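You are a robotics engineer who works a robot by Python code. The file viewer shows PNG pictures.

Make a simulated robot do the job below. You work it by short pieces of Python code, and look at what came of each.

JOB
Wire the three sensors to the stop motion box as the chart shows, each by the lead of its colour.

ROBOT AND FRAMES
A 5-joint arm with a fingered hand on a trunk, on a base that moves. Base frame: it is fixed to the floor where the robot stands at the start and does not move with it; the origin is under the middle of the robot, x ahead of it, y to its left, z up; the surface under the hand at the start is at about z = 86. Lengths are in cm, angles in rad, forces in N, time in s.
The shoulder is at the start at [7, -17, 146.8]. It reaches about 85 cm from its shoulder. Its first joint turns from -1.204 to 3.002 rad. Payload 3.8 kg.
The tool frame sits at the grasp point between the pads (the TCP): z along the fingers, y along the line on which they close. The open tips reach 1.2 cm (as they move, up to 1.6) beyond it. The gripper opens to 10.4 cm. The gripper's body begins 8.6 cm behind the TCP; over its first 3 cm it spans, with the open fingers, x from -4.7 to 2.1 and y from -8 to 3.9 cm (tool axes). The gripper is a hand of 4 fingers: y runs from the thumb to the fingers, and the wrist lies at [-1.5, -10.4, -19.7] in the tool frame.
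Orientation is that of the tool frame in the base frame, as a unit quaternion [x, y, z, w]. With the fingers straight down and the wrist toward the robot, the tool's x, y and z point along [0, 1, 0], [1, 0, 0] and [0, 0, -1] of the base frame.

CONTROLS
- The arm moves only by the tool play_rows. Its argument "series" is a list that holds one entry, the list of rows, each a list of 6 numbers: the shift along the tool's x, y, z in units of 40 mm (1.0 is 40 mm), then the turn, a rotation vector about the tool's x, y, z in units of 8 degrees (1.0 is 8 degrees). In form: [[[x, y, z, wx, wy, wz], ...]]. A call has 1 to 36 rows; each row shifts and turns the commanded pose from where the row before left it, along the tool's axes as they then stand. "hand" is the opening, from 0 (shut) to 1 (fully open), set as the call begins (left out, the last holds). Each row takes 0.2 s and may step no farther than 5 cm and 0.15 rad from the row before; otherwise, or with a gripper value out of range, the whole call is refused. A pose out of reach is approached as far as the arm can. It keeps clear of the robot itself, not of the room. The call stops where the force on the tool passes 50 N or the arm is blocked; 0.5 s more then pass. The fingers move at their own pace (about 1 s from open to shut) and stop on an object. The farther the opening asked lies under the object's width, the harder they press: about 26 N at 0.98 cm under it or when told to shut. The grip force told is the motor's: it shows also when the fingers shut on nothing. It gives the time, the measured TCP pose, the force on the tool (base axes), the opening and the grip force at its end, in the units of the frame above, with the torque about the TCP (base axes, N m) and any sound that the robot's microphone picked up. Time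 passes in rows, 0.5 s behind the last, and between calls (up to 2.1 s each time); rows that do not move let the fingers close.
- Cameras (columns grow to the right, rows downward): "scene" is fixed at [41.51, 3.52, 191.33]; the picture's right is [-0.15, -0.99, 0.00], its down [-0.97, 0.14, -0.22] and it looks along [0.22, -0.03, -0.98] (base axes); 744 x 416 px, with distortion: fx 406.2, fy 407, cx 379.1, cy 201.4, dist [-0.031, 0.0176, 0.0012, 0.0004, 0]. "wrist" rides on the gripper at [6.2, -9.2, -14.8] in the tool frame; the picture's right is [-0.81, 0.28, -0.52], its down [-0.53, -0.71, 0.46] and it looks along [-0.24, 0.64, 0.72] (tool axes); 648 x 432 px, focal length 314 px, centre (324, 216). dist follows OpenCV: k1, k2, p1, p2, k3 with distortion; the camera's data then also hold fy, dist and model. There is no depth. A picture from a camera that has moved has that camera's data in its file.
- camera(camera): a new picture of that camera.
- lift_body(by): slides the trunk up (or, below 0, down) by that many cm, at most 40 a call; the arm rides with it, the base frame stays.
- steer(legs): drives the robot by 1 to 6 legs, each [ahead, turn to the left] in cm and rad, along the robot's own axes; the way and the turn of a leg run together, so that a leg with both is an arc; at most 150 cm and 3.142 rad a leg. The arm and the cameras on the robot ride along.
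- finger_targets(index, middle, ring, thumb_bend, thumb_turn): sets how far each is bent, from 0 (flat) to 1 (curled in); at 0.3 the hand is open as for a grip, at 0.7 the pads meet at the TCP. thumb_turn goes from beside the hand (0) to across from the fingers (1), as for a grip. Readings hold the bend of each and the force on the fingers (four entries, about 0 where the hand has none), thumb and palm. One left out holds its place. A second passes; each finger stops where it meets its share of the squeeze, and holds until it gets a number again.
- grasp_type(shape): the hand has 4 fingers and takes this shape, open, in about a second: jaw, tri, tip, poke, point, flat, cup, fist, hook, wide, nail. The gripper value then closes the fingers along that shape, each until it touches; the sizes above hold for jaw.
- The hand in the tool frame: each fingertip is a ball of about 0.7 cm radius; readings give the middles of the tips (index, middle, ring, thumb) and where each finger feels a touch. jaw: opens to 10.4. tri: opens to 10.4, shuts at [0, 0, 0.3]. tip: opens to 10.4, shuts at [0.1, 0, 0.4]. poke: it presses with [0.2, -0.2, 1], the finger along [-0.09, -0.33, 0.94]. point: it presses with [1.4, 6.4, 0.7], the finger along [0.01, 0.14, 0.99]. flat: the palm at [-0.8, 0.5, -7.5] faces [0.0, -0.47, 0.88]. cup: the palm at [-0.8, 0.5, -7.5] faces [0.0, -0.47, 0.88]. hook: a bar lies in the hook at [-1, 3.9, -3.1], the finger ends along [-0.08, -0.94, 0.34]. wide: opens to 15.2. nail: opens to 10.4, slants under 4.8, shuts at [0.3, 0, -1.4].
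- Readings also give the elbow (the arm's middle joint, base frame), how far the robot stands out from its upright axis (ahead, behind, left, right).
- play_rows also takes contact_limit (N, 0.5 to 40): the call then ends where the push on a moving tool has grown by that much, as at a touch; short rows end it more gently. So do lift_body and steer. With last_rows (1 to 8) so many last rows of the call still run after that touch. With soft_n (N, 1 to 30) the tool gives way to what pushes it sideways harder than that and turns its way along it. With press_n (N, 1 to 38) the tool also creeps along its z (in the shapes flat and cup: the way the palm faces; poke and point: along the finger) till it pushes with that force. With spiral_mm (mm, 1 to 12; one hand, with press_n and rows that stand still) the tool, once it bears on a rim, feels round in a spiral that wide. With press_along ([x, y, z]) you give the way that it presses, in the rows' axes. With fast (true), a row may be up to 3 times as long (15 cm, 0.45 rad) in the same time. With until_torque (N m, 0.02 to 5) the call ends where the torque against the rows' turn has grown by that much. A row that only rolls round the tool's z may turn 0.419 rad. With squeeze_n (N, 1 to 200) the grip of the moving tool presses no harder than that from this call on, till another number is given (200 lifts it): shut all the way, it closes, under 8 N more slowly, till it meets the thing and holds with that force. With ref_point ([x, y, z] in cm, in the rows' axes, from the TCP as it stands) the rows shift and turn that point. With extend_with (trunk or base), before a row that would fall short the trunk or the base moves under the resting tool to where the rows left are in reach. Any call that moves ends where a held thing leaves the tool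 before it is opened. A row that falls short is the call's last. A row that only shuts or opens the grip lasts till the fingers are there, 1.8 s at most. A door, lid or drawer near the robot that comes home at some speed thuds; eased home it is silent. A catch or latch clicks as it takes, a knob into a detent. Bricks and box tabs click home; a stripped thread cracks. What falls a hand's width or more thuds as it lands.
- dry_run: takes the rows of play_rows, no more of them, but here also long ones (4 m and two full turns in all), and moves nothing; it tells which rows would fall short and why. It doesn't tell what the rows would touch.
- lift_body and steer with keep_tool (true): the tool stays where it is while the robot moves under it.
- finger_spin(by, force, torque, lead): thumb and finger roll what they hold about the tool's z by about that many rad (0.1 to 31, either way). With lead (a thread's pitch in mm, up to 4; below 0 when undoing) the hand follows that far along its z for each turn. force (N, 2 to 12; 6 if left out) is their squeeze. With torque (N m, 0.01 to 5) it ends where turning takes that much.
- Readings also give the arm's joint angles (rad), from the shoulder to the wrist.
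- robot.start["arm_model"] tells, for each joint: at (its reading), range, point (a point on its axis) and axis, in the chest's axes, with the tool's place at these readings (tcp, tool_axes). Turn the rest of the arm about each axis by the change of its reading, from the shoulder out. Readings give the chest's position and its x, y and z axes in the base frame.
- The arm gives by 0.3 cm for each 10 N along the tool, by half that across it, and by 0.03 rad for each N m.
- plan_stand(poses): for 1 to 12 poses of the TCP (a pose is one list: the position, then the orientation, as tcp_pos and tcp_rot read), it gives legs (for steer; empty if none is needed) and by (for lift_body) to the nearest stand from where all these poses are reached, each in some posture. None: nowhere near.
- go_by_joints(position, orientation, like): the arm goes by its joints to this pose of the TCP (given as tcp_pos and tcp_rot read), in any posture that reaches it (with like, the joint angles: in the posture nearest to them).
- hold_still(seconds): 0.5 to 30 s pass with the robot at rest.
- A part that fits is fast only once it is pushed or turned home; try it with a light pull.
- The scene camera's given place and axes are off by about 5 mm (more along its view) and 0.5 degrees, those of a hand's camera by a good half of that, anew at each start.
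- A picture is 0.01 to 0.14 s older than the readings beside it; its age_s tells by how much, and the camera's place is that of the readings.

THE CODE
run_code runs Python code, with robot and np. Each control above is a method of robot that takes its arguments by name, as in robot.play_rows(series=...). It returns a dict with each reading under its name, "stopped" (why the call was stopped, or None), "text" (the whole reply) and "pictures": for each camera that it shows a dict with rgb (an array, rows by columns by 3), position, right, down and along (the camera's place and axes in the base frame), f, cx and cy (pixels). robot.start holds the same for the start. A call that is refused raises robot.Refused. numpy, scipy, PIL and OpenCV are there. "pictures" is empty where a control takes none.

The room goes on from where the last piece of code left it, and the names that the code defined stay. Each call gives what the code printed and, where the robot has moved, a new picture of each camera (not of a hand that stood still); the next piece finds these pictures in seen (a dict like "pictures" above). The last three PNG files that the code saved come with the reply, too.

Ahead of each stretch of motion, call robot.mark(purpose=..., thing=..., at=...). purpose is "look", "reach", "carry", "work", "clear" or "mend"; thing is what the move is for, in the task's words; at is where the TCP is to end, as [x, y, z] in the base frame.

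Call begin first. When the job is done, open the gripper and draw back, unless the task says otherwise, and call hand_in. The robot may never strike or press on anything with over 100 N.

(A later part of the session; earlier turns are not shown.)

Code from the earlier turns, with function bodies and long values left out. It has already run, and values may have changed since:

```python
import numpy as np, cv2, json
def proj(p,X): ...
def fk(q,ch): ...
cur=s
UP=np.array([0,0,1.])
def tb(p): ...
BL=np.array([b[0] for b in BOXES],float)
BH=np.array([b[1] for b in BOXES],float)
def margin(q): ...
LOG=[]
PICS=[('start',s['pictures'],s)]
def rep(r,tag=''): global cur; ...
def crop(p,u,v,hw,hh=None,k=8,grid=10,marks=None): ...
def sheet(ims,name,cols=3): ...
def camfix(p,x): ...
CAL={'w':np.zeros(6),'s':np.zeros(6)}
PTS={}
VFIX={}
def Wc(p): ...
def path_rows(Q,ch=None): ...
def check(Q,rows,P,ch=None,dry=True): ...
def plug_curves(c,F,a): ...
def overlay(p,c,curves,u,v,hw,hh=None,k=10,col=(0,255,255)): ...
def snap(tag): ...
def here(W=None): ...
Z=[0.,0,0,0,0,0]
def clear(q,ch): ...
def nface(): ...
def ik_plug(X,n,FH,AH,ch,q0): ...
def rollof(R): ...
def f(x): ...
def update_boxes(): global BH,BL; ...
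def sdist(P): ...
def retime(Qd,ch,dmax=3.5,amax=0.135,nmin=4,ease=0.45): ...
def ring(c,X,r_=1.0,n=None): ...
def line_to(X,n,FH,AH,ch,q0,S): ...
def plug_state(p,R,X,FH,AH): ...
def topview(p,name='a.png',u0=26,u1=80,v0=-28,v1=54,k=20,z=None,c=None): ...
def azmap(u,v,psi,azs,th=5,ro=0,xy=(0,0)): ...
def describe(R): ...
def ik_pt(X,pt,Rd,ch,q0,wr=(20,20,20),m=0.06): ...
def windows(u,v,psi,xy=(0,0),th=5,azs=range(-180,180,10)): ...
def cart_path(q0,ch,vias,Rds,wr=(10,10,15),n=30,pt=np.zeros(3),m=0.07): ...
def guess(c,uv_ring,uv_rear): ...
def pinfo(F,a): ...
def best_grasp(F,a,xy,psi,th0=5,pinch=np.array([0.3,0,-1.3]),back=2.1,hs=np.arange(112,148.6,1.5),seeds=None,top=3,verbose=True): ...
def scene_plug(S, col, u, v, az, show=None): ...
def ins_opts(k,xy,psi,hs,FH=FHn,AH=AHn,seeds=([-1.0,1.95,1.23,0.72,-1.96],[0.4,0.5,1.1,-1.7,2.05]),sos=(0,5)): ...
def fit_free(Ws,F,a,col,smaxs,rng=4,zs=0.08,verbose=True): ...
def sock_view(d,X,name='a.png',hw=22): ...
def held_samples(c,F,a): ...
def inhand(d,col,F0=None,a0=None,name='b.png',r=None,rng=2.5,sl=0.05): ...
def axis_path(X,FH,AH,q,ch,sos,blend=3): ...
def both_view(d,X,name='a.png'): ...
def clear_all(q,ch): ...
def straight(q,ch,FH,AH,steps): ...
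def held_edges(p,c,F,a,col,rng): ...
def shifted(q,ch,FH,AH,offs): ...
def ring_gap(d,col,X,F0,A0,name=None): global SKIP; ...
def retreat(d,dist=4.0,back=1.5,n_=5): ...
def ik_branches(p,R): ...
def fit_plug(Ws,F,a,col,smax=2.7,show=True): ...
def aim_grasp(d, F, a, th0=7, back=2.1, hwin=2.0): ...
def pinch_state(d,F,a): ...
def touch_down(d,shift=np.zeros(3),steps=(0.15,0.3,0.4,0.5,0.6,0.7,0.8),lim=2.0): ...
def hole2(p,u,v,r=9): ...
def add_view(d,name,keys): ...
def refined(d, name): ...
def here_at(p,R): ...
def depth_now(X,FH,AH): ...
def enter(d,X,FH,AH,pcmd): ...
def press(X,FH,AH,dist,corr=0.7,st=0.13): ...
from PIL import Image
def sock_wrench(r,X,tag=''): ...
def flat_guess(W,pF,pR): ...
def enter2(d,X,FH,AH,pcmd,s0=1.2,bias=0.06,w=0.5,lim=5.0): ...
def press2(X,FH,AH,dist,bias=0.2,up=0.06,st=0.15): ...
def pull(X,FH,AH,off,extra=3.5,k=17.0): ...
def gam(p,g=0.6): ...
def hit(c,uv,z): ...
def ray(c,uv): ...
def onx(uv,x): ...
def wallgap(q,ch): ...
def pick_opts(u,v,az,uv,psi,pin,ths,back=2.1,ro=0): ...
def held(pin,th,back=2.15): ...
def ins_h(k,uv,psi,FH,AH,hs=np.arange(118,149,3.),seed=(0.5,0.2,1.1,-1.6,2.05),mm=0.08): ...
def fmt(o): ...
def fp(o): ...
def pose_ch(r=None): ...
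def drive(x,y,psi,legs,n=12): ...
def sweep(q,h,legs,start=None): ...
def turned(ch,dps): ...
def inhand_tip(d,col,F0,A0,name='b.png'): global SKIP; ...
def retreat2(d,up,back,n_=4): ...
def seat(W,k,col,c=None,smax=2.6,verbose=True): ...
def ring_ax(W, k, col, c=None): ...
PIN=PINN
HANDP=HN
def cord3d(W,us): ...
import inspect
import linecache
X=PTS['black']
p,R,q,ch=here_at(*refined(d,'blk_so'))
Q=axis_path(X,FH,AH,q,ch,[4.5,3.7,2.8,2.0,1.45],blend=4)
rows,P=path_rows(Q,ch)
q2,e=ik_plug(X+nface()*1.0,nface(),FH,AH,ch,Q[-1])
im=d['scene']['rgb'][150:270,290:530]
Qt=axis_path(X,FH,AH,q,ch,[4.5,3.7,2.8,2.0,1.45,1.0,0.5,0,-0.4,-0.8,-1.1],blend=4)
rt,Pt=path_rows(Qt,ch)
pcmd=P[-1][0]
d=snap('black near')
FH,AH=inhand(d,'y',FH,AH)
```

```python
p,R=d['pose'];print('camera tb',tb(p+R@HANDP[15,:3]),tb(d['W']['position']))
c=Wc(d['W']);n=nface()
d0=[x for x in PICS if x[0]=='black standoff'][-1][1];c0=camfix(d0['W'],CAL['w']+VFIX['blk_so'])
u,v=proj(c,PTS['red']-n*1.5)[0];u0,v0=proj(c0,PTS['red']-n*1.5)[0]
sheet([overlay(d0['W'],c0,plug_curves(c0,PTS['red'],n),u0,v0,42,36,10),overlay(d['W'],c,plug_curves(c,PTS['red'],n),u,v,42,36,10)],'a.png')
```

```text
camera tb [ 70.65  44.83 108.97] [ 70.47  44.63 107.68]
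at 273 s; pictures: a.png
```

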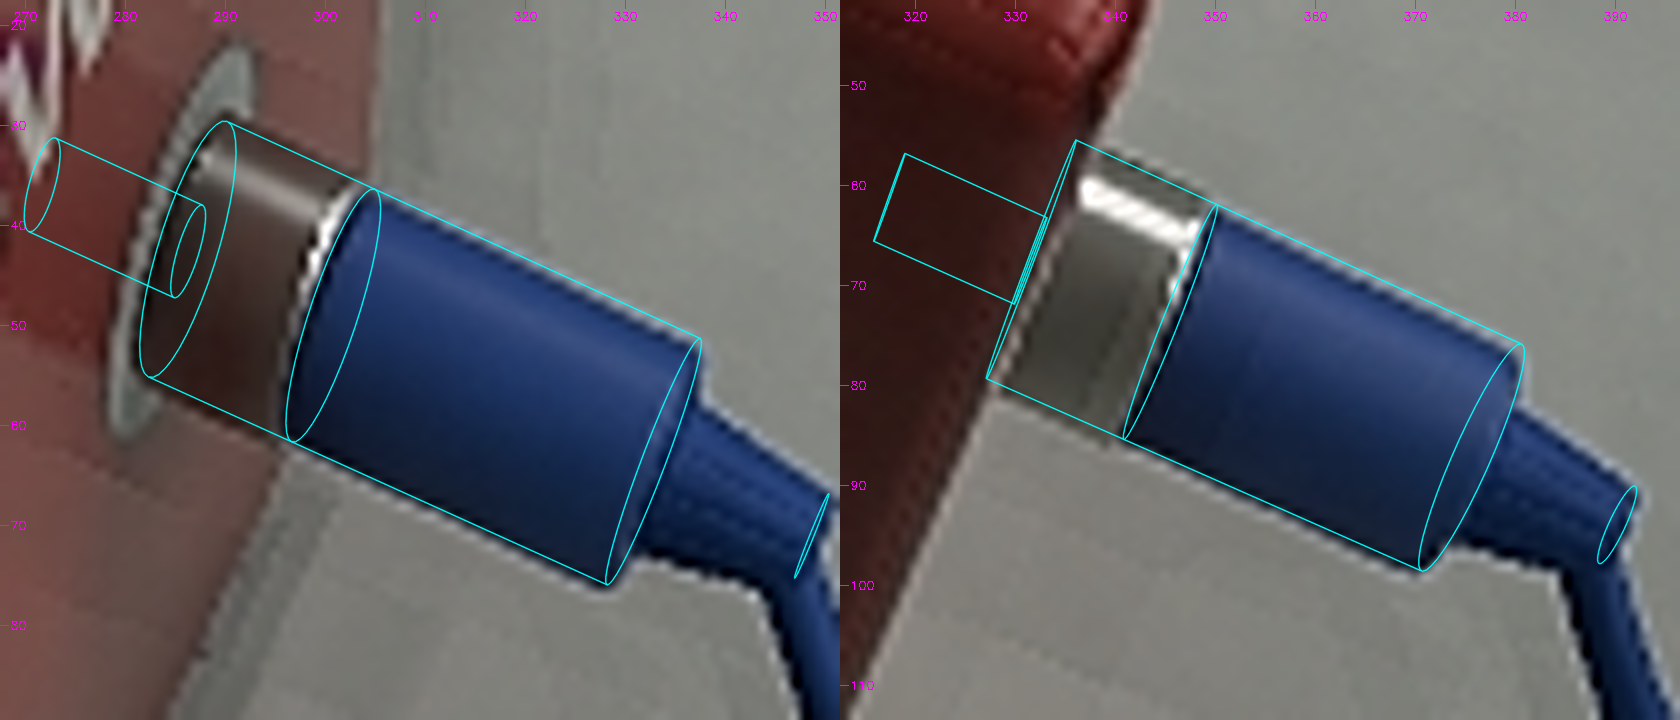

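```python
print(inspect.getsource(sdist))
for nm in ('BOX','BOXES','OBS','OBST'):
    if nm in globals(): print(nm,globals()[nm] if len(str(globals()[nm]))<1500 else '...')
Image.fromarray(gam(d0['wrist']['rgb']) if 'gam' in globals() else d0['wrist']['rgb']).resize((1296,864),Image.LANCZOS).save('b.png')
```

```text
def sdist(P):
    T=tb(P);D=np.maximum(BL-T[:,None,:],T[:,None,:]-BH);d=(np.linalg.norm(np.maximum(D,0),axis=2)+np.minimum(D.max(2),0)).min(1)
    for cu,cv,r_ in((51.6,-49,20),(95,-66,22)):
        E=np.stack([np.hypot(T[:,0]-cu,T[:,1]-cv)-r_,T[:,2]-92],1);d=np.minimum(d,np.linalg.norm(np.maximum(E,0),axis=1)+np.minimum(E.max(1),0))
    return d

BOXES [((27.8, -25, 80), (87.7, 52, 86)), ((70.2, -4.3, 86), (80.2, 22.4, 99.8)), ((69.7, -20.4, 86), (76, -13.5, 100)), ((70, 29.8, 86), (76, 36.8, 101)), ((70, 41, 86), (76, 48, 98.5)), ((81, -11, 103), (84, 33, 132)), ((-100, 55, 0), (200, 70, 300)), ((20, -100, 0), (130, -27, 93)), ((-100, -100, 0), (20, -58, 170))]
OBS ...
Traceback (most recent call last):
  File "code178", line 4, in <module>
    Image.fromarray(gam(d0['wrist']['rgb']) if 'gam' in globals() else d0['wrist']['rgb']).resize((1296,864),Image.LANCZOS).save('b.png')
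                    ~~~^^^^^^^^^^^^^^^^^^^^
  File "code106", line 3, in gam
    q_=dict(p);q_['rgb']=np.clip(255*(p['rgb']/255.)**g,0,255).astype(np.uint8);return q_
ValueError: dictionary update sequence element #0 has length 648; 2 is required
at 273 s; pictures: none, as the robot has not moved
```

```python
Tc=tb(p+R@HANDP[15,:3]);D_=np.maximum(BL-Tc,Tc-BH);dd=np.linalg.norm(np.maximum(D_,0),axis=1)
for i in np.argsort(dd)[:3]: print(BL[i],BH[i],dd[i])
# button top centre: two wrist views + scene
def ray_(c,uv):
    v_=c['along']+c['right']*(uv[0]-c['cx'])/c['f']+c['down']*(uv[1]-c['cy'])/c['f'];return c['position'],v_/np.linalg.norm(v_)
def tri_(rs):
    A_=sum(np.eye(3)-np.outer(v_,v_) for _,v_ in rs);b_=sum((np.eye(3)-np.outer(v_,v_))@o_ for o_,v_ in rs);return np.linalg.solve(A_,b_)
print('front top corner right',tb(tri_([ray_(c0,(183,101)),ray_(c,(306,137))])),'left',tb(tri_([ray_(c0,(85,301)),ray_(c,(238,338))])))
Image.fromarray(d['scene']['rgb'][105:215,205:345]).resize((1400,1100),Image.BICUBIC).save('a.png')
sheet([crop(gam(d0['W']),70,150,70,70,6),crop(gam(d['W']),170,190,70,70,6)],'b.png')
```

```text
[-100.    52.6    0. ] [200.  70. 300.] 7.771857238388229
[71.5 42.  97. ] [74.7 45.3 99.5] 9.505620444512532
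[70.1 40.3 86. ] [76.1 47.  97.7] 11.267700785009382
front top corner right [70.06 40.23 97.78] left [69.93 46.96 97.86]
at 273 s; pictures: a.png, b.png
```

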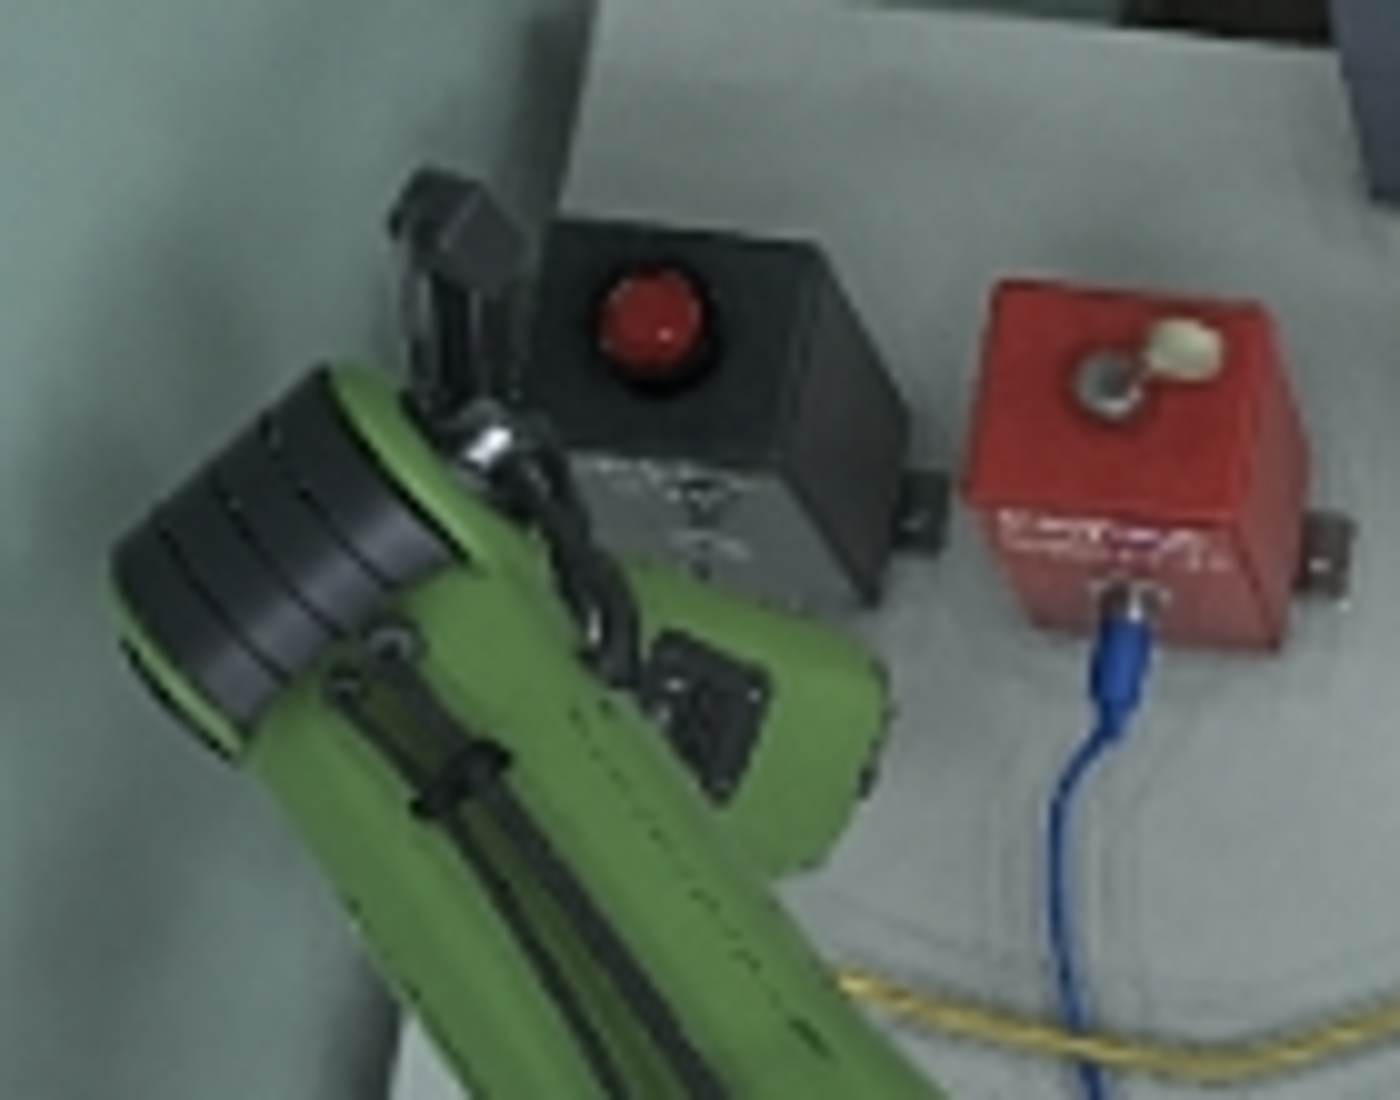

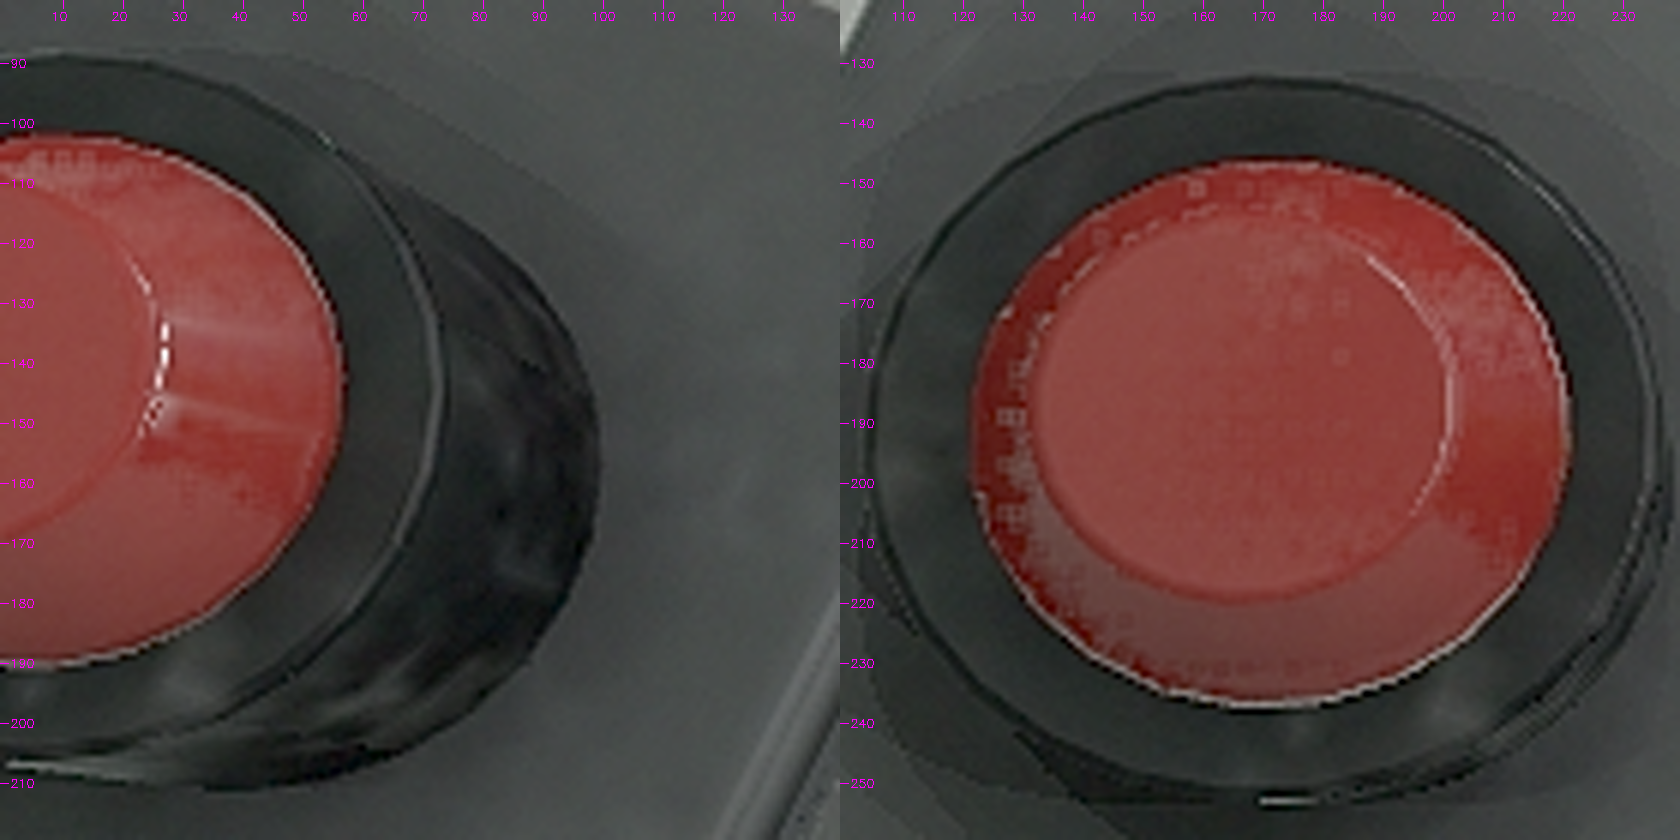

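```python
robot.mark(purpose='work',thing='yellow lead plug into the creel eye',at=[float(x) for x in (d['pose'][0]+nface()*1.3)])
enter2(d,X,FH,AH,pcmd,s0=1.25,bias=0.03,w=0.2,lim=4.5)
d=snap('black entered')
F2,A2=inhand(d,'y',FH,AH)
plug_state(*d['pose'],X,F2,A2)
both_view(d,X)
```

```text
enter | stop: stopped in row 9: the force on the tool changed by as much as was asked; the commanded pose now lies on the row's line, as far along as the tool got | t 275.3 | tcp [76.23, 25.39, 89.72] tb [67.22 44.02 89.72] | F [-0.6, 1.7, -0.9] M [0.0, -0.04, 0.03] | gap 0.63 grip 13.9
   q [ 0.83  0.28  0.53 -1.45  2.56] chest [5.64, 12.81, 139.55] xyh [5.94, 13.12, 0.728] out [65.5, 27.2, 30.9, 42.2] tips [[0.4, 0.86, -1.32], [-0.95, -0.32, -5.82], [-2.5, -0.47, -6.55], [0.11, -1.31, -1.54]] ff [13.3, 0.1, 0.0, 0.1, 13.5, 0.0]
   extra {'touch': [[0.39, 0.49, -1.4], None, None, [0.17, -0.83, -1.51]], "joints allow a turn about the tool's z of": [0.0, 0.0], 'stopped in row 9': "the force on the tool changed by as much as was asked; the commanded pose now lies on the row's line, as far along as the tool got"}
   depth 0.30 left -0.15 up 0.04 | force axial -1.0 left 1.5 up -0.9 heard None
  in hand F [ 2.27 -0.54 -1.01] tip [ 3.13 -0.7  -0.81] yaw -10.1 pitch 12.7 n 28 cost 6.0 db -0.04 pinch back 2.08 off [-0.   -0.01  0.01]
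  pin tip: depth 0.29 left 0.02 up 0.08 | yaw 2.5 pitch 0.3 roll 28
at 275 s; pictures: scene, wrist, b.png, a.png
```

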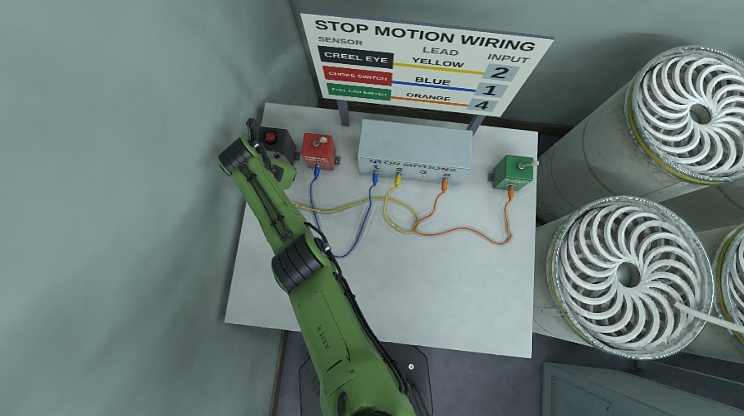

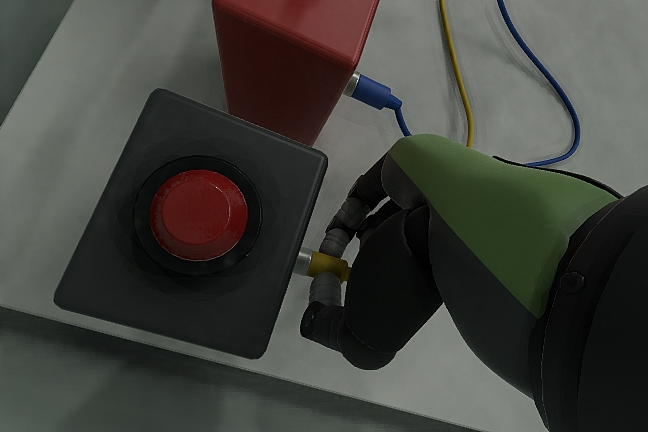

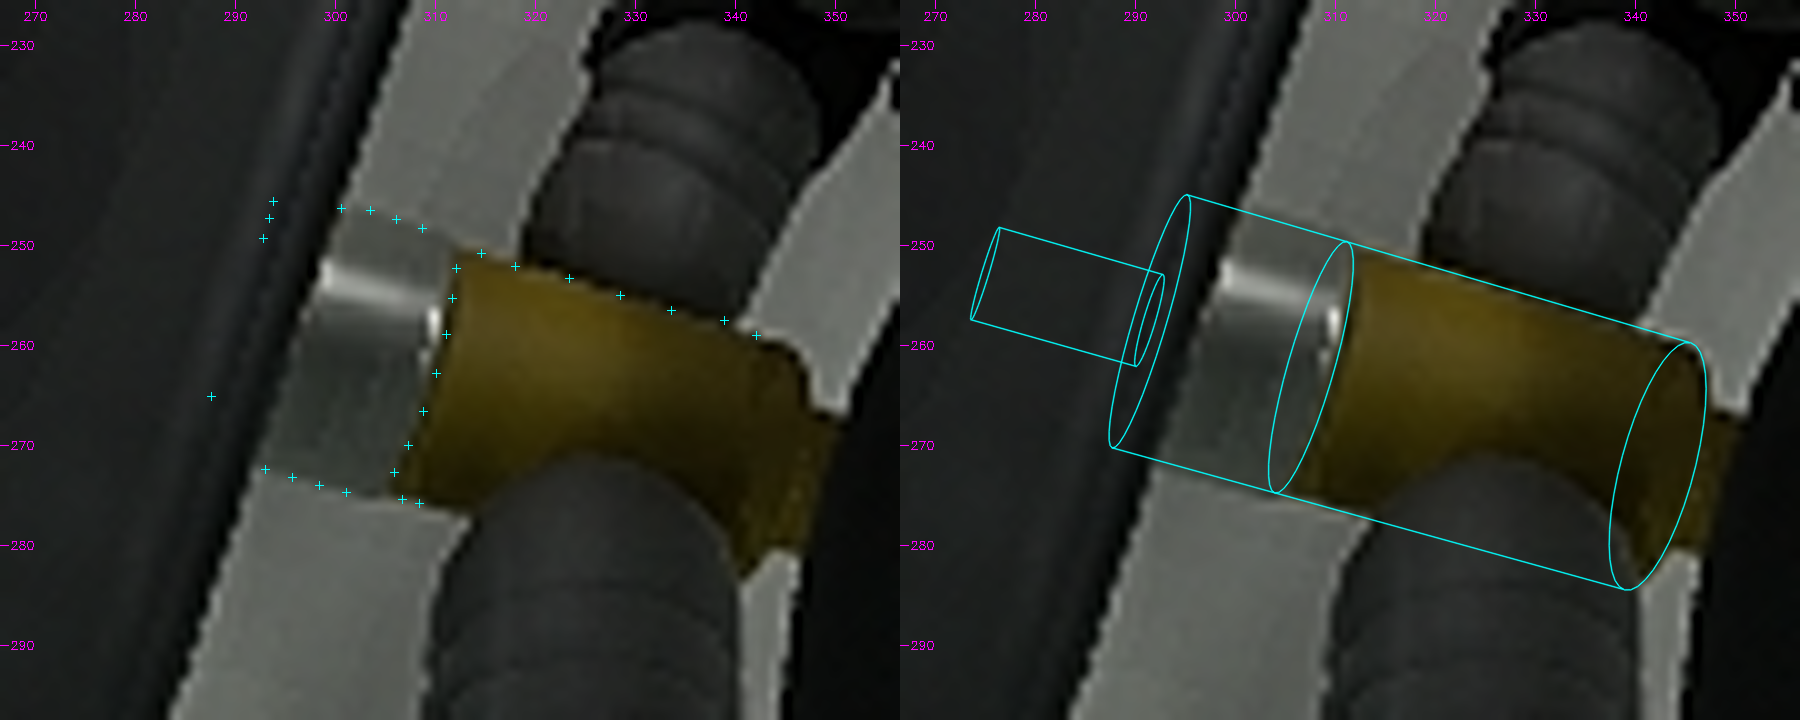

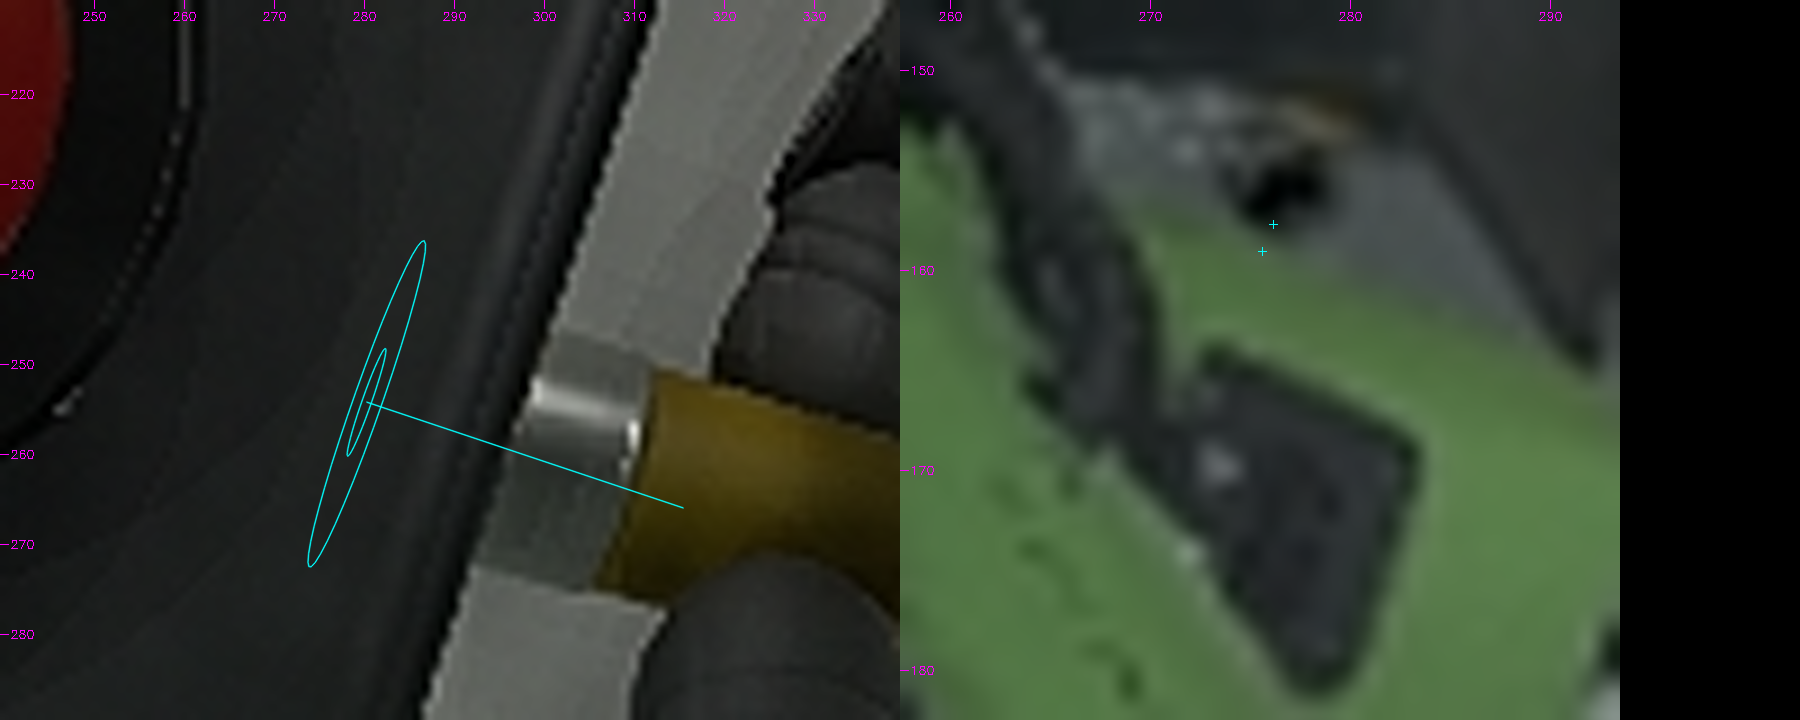

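```python
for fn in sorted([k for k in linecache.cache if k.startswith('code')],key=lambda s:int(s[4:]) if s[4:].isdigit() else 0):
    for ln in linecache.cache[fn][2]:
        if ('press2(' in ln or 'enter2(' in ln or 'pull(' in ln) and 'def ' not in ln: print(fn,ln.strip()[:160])
n=nface();l_=np.cross(UP,n)
for tag,l in LOG:
    if tag.startswith(('enter','press','pull')):
        f_=np.array(l.get('mean force',l['wrist_force']));print(tag,tb(l['tcp_pos']),'ax %.1f left %.1f up %.1f'%(f_@n,f_@l_,f_[2]),l['finger_gap'],l['fingertips'][0],l['fingertips'][3],[v for k_,v in l.items() if 'sound' in k_ or 'heard' in k_])
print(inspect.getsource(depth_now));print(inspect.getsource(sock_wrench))
```

```text
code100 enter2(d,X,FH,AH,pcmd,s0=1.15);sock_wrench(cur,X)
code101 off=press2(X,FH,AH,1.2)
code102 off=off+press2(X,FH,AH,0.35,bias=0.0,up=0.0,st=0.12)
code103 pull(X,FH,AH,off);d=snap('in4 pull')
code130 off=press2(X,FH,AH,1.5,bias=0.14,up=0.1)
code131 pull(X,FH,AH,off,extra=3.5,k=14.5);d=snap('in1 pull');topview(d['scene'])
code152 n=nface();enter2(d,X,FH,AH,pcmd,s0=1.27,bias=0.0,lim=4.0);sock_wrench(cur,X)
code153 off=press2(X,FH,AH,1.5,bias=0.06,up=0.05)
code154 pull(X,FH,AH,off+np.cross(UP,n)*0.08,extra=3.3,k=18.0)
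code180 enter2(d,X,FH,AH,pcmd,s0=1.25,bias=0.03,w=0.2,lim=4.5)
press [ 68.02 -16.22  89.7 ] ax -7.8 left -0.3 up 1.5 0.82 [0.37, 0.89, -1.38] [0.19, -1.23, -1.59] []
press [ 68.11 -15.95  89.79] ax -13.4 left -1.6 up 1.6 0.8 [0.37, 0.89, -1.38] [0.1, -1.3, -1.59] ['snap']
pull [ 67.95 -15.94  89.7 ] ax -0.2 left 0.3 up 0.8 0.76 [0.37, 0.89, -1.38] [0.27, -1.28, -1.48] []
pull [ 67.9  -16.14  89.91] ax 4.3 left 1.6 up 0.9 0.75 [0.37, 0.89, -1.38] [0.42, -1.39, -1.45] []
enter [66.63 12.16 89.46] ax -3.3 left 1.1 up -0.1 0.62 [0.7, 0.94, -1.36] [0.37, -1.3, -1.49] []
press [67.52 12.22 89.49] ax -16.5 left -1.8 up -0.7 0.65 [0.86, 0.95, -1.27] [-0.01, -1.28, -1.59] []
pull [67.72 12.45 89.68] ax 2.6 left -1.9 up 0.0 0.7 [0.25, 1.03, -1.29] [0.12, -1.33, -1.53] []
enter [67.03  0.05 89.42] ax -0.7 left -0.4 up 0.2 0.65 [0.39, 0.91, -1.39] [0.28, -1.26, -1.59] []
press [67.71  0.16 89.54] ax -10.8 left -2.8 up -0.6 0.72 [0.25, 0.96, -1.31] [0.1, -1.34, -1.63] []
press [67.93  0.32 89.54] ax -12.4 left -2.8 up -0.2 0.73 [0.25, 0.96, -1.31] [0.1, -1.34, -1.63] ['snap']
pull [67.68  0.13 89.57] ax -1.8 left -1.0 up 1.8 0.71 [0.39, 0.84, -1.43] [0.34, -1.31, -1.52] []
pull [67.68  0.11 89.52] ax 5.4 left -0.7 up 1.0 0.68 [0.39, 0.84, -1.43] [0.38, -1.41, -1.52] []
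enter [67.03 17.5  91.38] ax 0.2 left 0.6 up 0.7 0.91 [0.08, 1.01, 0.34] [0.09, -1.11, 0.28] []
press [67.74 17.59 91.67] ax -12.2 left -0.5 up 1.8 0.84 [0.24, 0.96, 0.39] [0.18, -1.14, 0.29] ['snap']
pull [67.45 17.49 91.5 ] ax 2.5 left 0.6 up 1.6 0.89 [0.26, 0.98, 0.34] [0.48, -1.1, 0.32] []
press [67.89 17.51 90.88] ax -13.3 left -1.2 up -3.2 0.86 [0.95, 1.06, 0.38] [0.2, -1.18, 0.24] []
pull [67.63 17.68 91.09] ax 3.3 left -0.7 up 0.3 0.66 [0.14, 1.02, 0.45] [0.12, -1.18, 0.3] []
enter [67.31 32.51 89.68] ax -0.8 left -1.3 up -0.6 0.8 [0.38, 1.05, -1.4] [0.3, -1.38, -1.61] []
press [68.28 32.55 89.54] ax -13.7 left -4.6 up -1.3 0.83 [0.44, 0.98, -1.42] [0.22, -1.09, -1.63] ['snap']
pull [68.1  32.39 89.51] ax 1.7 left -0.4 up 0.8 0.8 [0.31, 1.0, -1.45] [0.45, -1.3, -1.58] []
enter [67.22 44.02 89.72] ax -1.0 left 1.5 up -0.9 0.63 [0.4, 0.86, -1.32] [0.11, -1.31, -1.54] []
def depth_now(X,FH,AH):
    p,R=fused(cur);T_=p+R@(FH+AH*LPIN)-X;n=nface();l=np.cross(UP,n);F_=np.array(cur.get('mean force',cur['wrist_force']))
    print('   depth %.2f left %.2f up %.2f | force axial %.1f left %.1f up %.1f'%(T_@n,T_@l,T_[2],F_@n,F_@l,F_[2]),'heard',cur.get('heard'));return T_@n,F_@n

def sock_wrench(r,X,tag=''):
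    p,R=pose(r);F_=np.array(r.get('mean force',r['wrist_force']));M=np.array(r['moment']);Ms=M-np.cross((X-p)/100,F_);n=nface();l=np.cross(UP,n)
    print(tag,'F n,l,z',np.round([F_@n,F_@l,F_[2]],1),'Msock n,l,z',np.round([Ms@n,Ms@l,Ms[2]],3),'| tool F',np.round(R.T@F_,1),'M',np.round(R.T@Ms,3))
at 275 s; pictures: none, as the robot has not moved
```

```python
p,R,q,ch=here(d['wrist'])
ax_=np.linspace(0.1,1.45,10);lf=np.interp(ax_,[0,0.25,1.45],[0,0.14,0.27]);upv=np.interp(ax_,[0,0.25,1.45],[0,-0.02,0.06])
Q=shifted(q,ch,PIN,AH,[n*a_+l_*b_+UP*c_ for a_,b_,c_ in zip(ax_,lf,upv)]);rows,P=path_rows(Q,ch);print(Q[-1],margin(Q[-1]),wallgap(Q[-1],ch))
robot.mark(purpose='work',thing='yellow lead plug into the creel eye',at=[float(x) for x in (p+n*0.9)])
r=rep(robot.play_rows(series=[rows+[Z,Z]]),'press');depth_now(X,FH,AH);sock_wrench(cur,X)
off=l_*0.13+UP*0.08
d=snap('black pressed')
print(ring_ax(d['W'],'black','y'))
c=Wc(d['W']);sheet([crop(gam(d['W']),320,262,45,36,10),overlay(gam(d['W']),c,plug_curves(c,X,n),320,262,45,36,10)],'a.png')
```

```text
[ 0.95  0.29  0.29 -1.3   2.53] 0.25290579769119303 (3.5, 4)
press | stop: None | t 278.1 | tcp [77.08, 25.46, 89.58] tb [68.02 44.31 89.58] | F [-14.4, 0.8, 0.8] M [-0.02, -0.19, -0.13] | gap 0.69 grip 14.0
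   q [ 0.95  0.29  0.28 -1.29  2.53] chest [5.32, 12.78, 139.74] xyh [5.93, 13.12, 0.728] out [65.8, 27.2, 30.9, 43.1] tips [[0.43, 1.0, -1.32], [-0.95, -0.32, -5.82], [-2.5, -0.47, -6.55], [0.06, -1.2, -1.55]] ff [14.9, 0.1, 0.1, 0.1, 13.3, 0.0]
   extra {'mean force': [-14.2, 0.65, 1.3], 'touch': [[0.42, 0.65, -1.42], None, None, [-0.02, -0.78, -1.45]], "joints allow a turn about the tool's z of": [0.0, 0.0], 'heard': 'snap'}
   depth 1.15 left 0.11 up -0.02 | force axial -13.9 left -3.0 up 1.3 heard snap
 F n,l,z [-13.9  -3.    1.3] Msock n,l,z [-0.01  0.03  0.02] | tool F [-12.7   3.7  -5.3] M [-0.01 -0.04 -0.  ]
[ 0.33  0.24 -0.4  -0.4  -0.39]
at 278 s; pictures: scene, wrist, a.png
```

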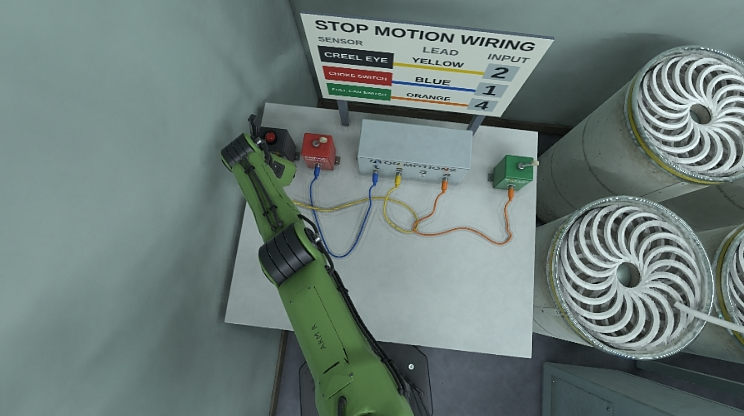

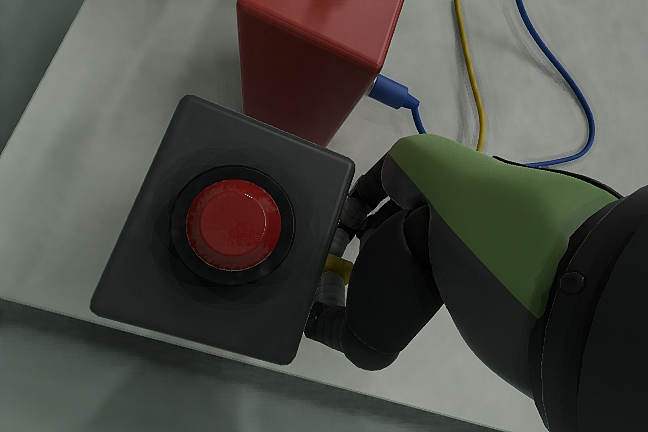

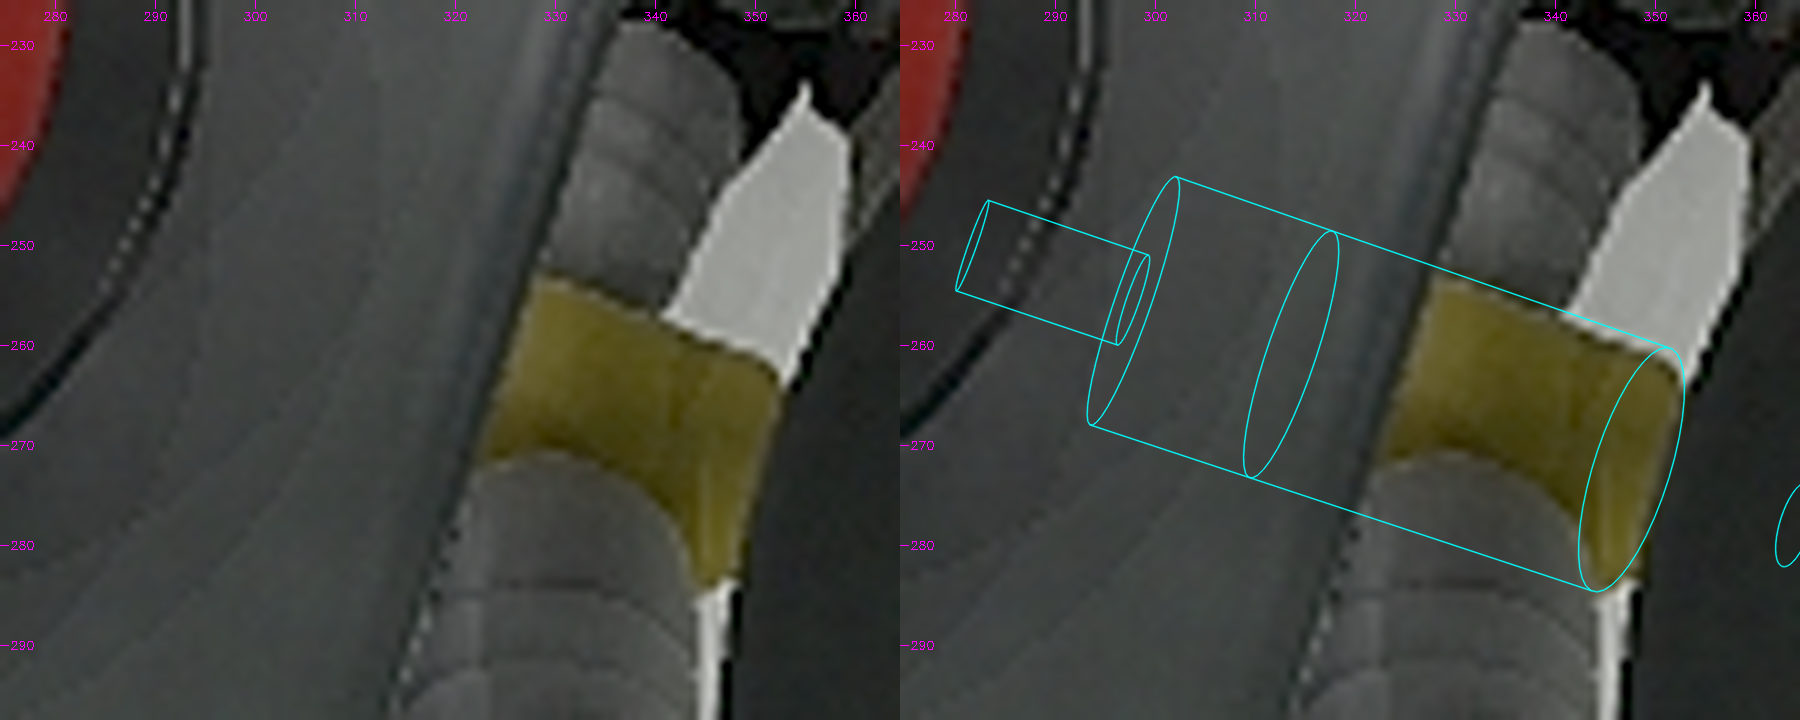

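```python
p,R,q,ch=here(d['wrist'])
robot.mark(purpose='work',thing='light pull on the yellow lead plug at the creel eye',at=[float(x) for x in (p-n*0.35)])
pull(X,FH,AH,off,extra=3.3,k=16.5)
d=snap('black pull')
c=Wc(d['W']);sheet([crop(gam(d['W']),320,262,45,36,10),overlay(gam(d['W']),c,plug_curves(c,X,n),320,262,45,36,10)],'a.png')
```

```text
pull | stop: None | t 279.3 | tcp [76.81, 25.4, 89.66] tb [67.77 44.18 89.66] | F [3.2, 0.0, 0.1] M [0.0, 0.04, 0.05] | gap 0.6 grip 13.7
   q [ 0.86  0.28  0.46 -1.4   2.55] chest [5.83, 12.67, 139.57] xyh [5.95, 13.13, 0.727] out [65.8, 27.2, 30.9, 42.7] tips [[0.29, 0.94, -1.3], [-0.89, -0.2, -5.87], [-2.5, -0.47, -6.55], [0.14, -1.29, -1.52]] ff [15.0, 0.0, 0.0, 0.1, 15.6, 0.0]
   extra {'mean force': [2.63, -0.61, 0.44], 'touch': [[0.34, 0.49, -1.47], None, None, [0.16, -0.78, -1.51]], "joints allow a turn about the tool's z of": [0.0, 0.0]}
   depth 0.95 left 0.01 up 0.03 | force axial 2.7 left 0.1 up 0.4 heard None
at 279 s; pictures: scene, wrist, a.png
```

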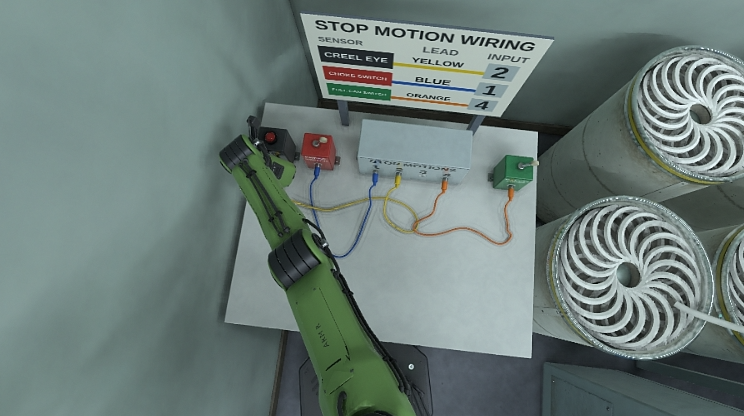

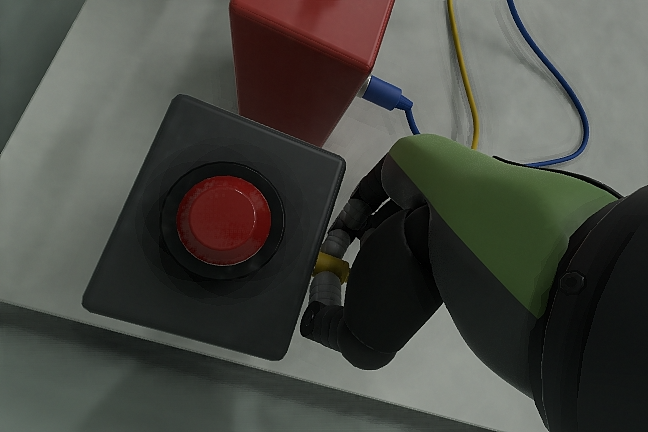

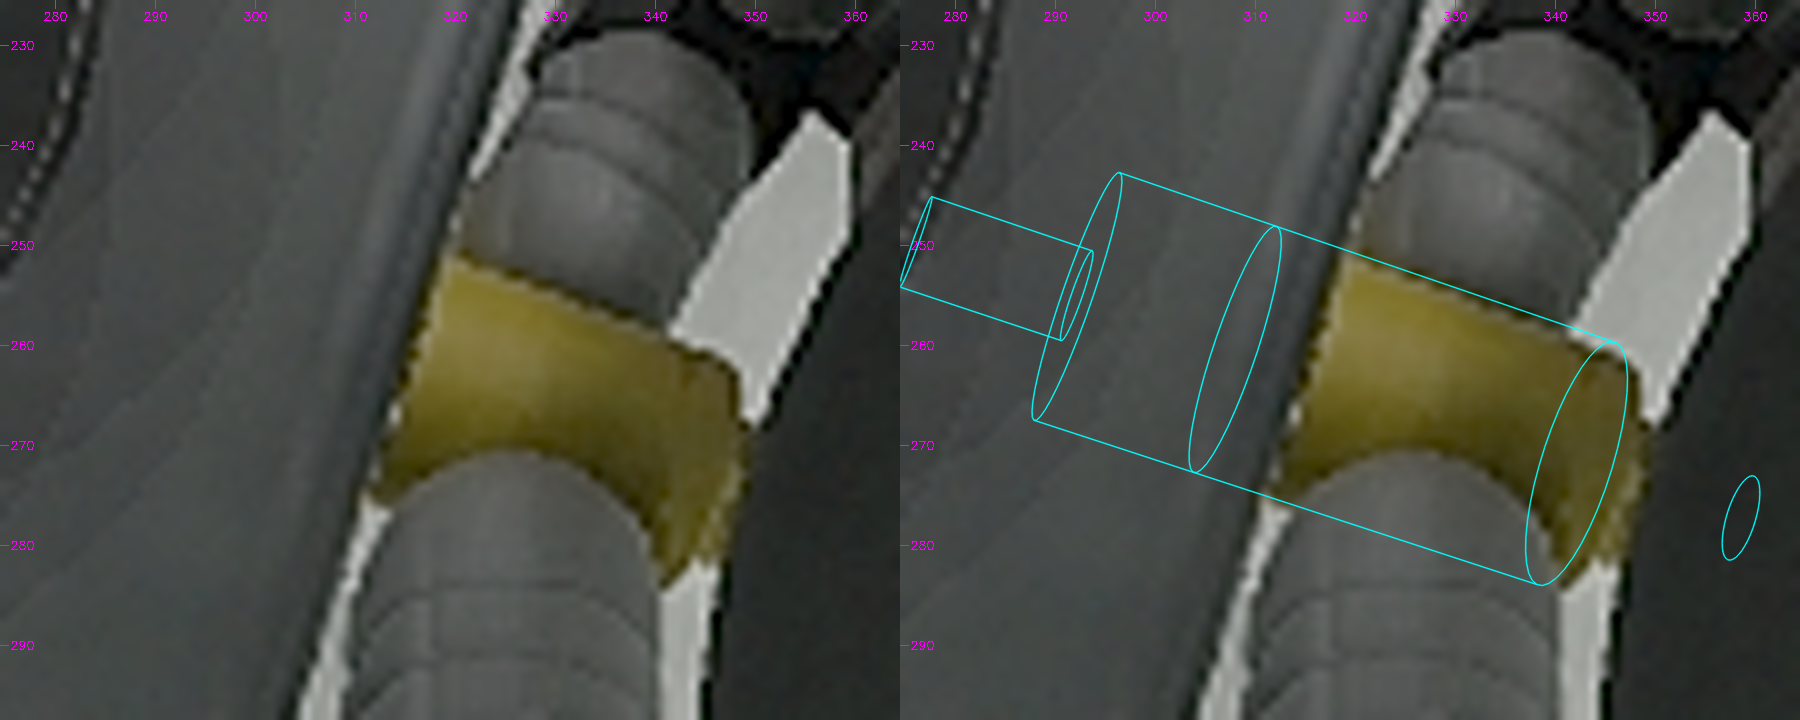

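```python
rows,P=retreat(d,5.0,3.2)
p,R,q,ch=here(d['wrist']);print([tb(x[0]) for x in P])
z_=-R[:,2];z_=z_-n*(z_@n);z_/=np.linalg.norm(z_)
Qe=shifted(q,ch,np.array([0.3,0,-1.45]),R.T@n,[z_*5*x-n*3.2*x*x for x in (0.25,0.5,0.75,1)]);print([wallgap(q_,ch) for q_ in Qe],[clear(q_,ch) for q_ in Qe])
assert min(wallgap(q_,ch)[0] for q_ in Qe)>2.5
robot.mark(purpose='clear',thing='yellow lead plug at the creel eye',at=[float(x) for x in P[-1][0]])
r=rep(robot.play_rows(series=[[Z]+rows],hand=0.27,squeeze_n=10),'release black')
d=snap('black released')
print('black',ring_ax(d['W'],'black','y'),'red',ring_ax(d['W'],'red','b'))
c=Wc(d['W']);u,v=proj(c,X-n*1.5)[0];sheet([crop(gam(d['W']),u,v,40,32,11),overlay(gam(d['W']),c,plug_curves(c,X,n),u,v,40,32,11)],'a.png')
```

```text
rows 5 max [1.54 0.02] min clear (0.93, 15) min margin 0.21 tcp z min 89.7
[array([67.76, 44.22, 89.69]), array([67.69, 43.86, 90.35]), array([67.31, 43.32, 91.34]), array([66.52, 42.74, 92.43]), array([65.46, 42.21, 93.42]), array([64.57, 41.85, 94.1 ])]
[(3.2, 4), (3.4, 4), (3.6, 4), (3.8, 4), (4.1, 4)] [(0.93, 15), (1.13, 15), (1.73, 15), (2.89, 15), (4.09, 4)]
release black | stop: None | t 282.4 | tcp [73.03, 24.13, 94.04] tb [64.44 41.98 94.04] | F [-0.2, 0.1, -0.4] M [0.0, 0.03, -0.02] | gap 2.83 grip 0.0
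   q [ 0.66  0.29  1.   -1.8   2.58] chest [5.8, 12.69, 139.64] xyh [5.94, 13.12, 0.728] out [63.4, 27.2, 30.9, 40.3] tips [[0.21, 2.14, -1.39], [-0.92, -0.39, -4.74], [-2.47, -0.74, -5.6], [0.16, -2.1, -1.45]] ff [0.0, 0.0, 0.0, 0.0, 0.0, 0.0]
   extra {"joints allow a turn about the tool's z of": [0.0, 0.0]}
black [-0.01 -0.02 -0.02 -0.03 -0.03] red [0.06 0.05 0.04 0.05 0.05]
at 282 s; pictures: scene, wrist, a.png
```

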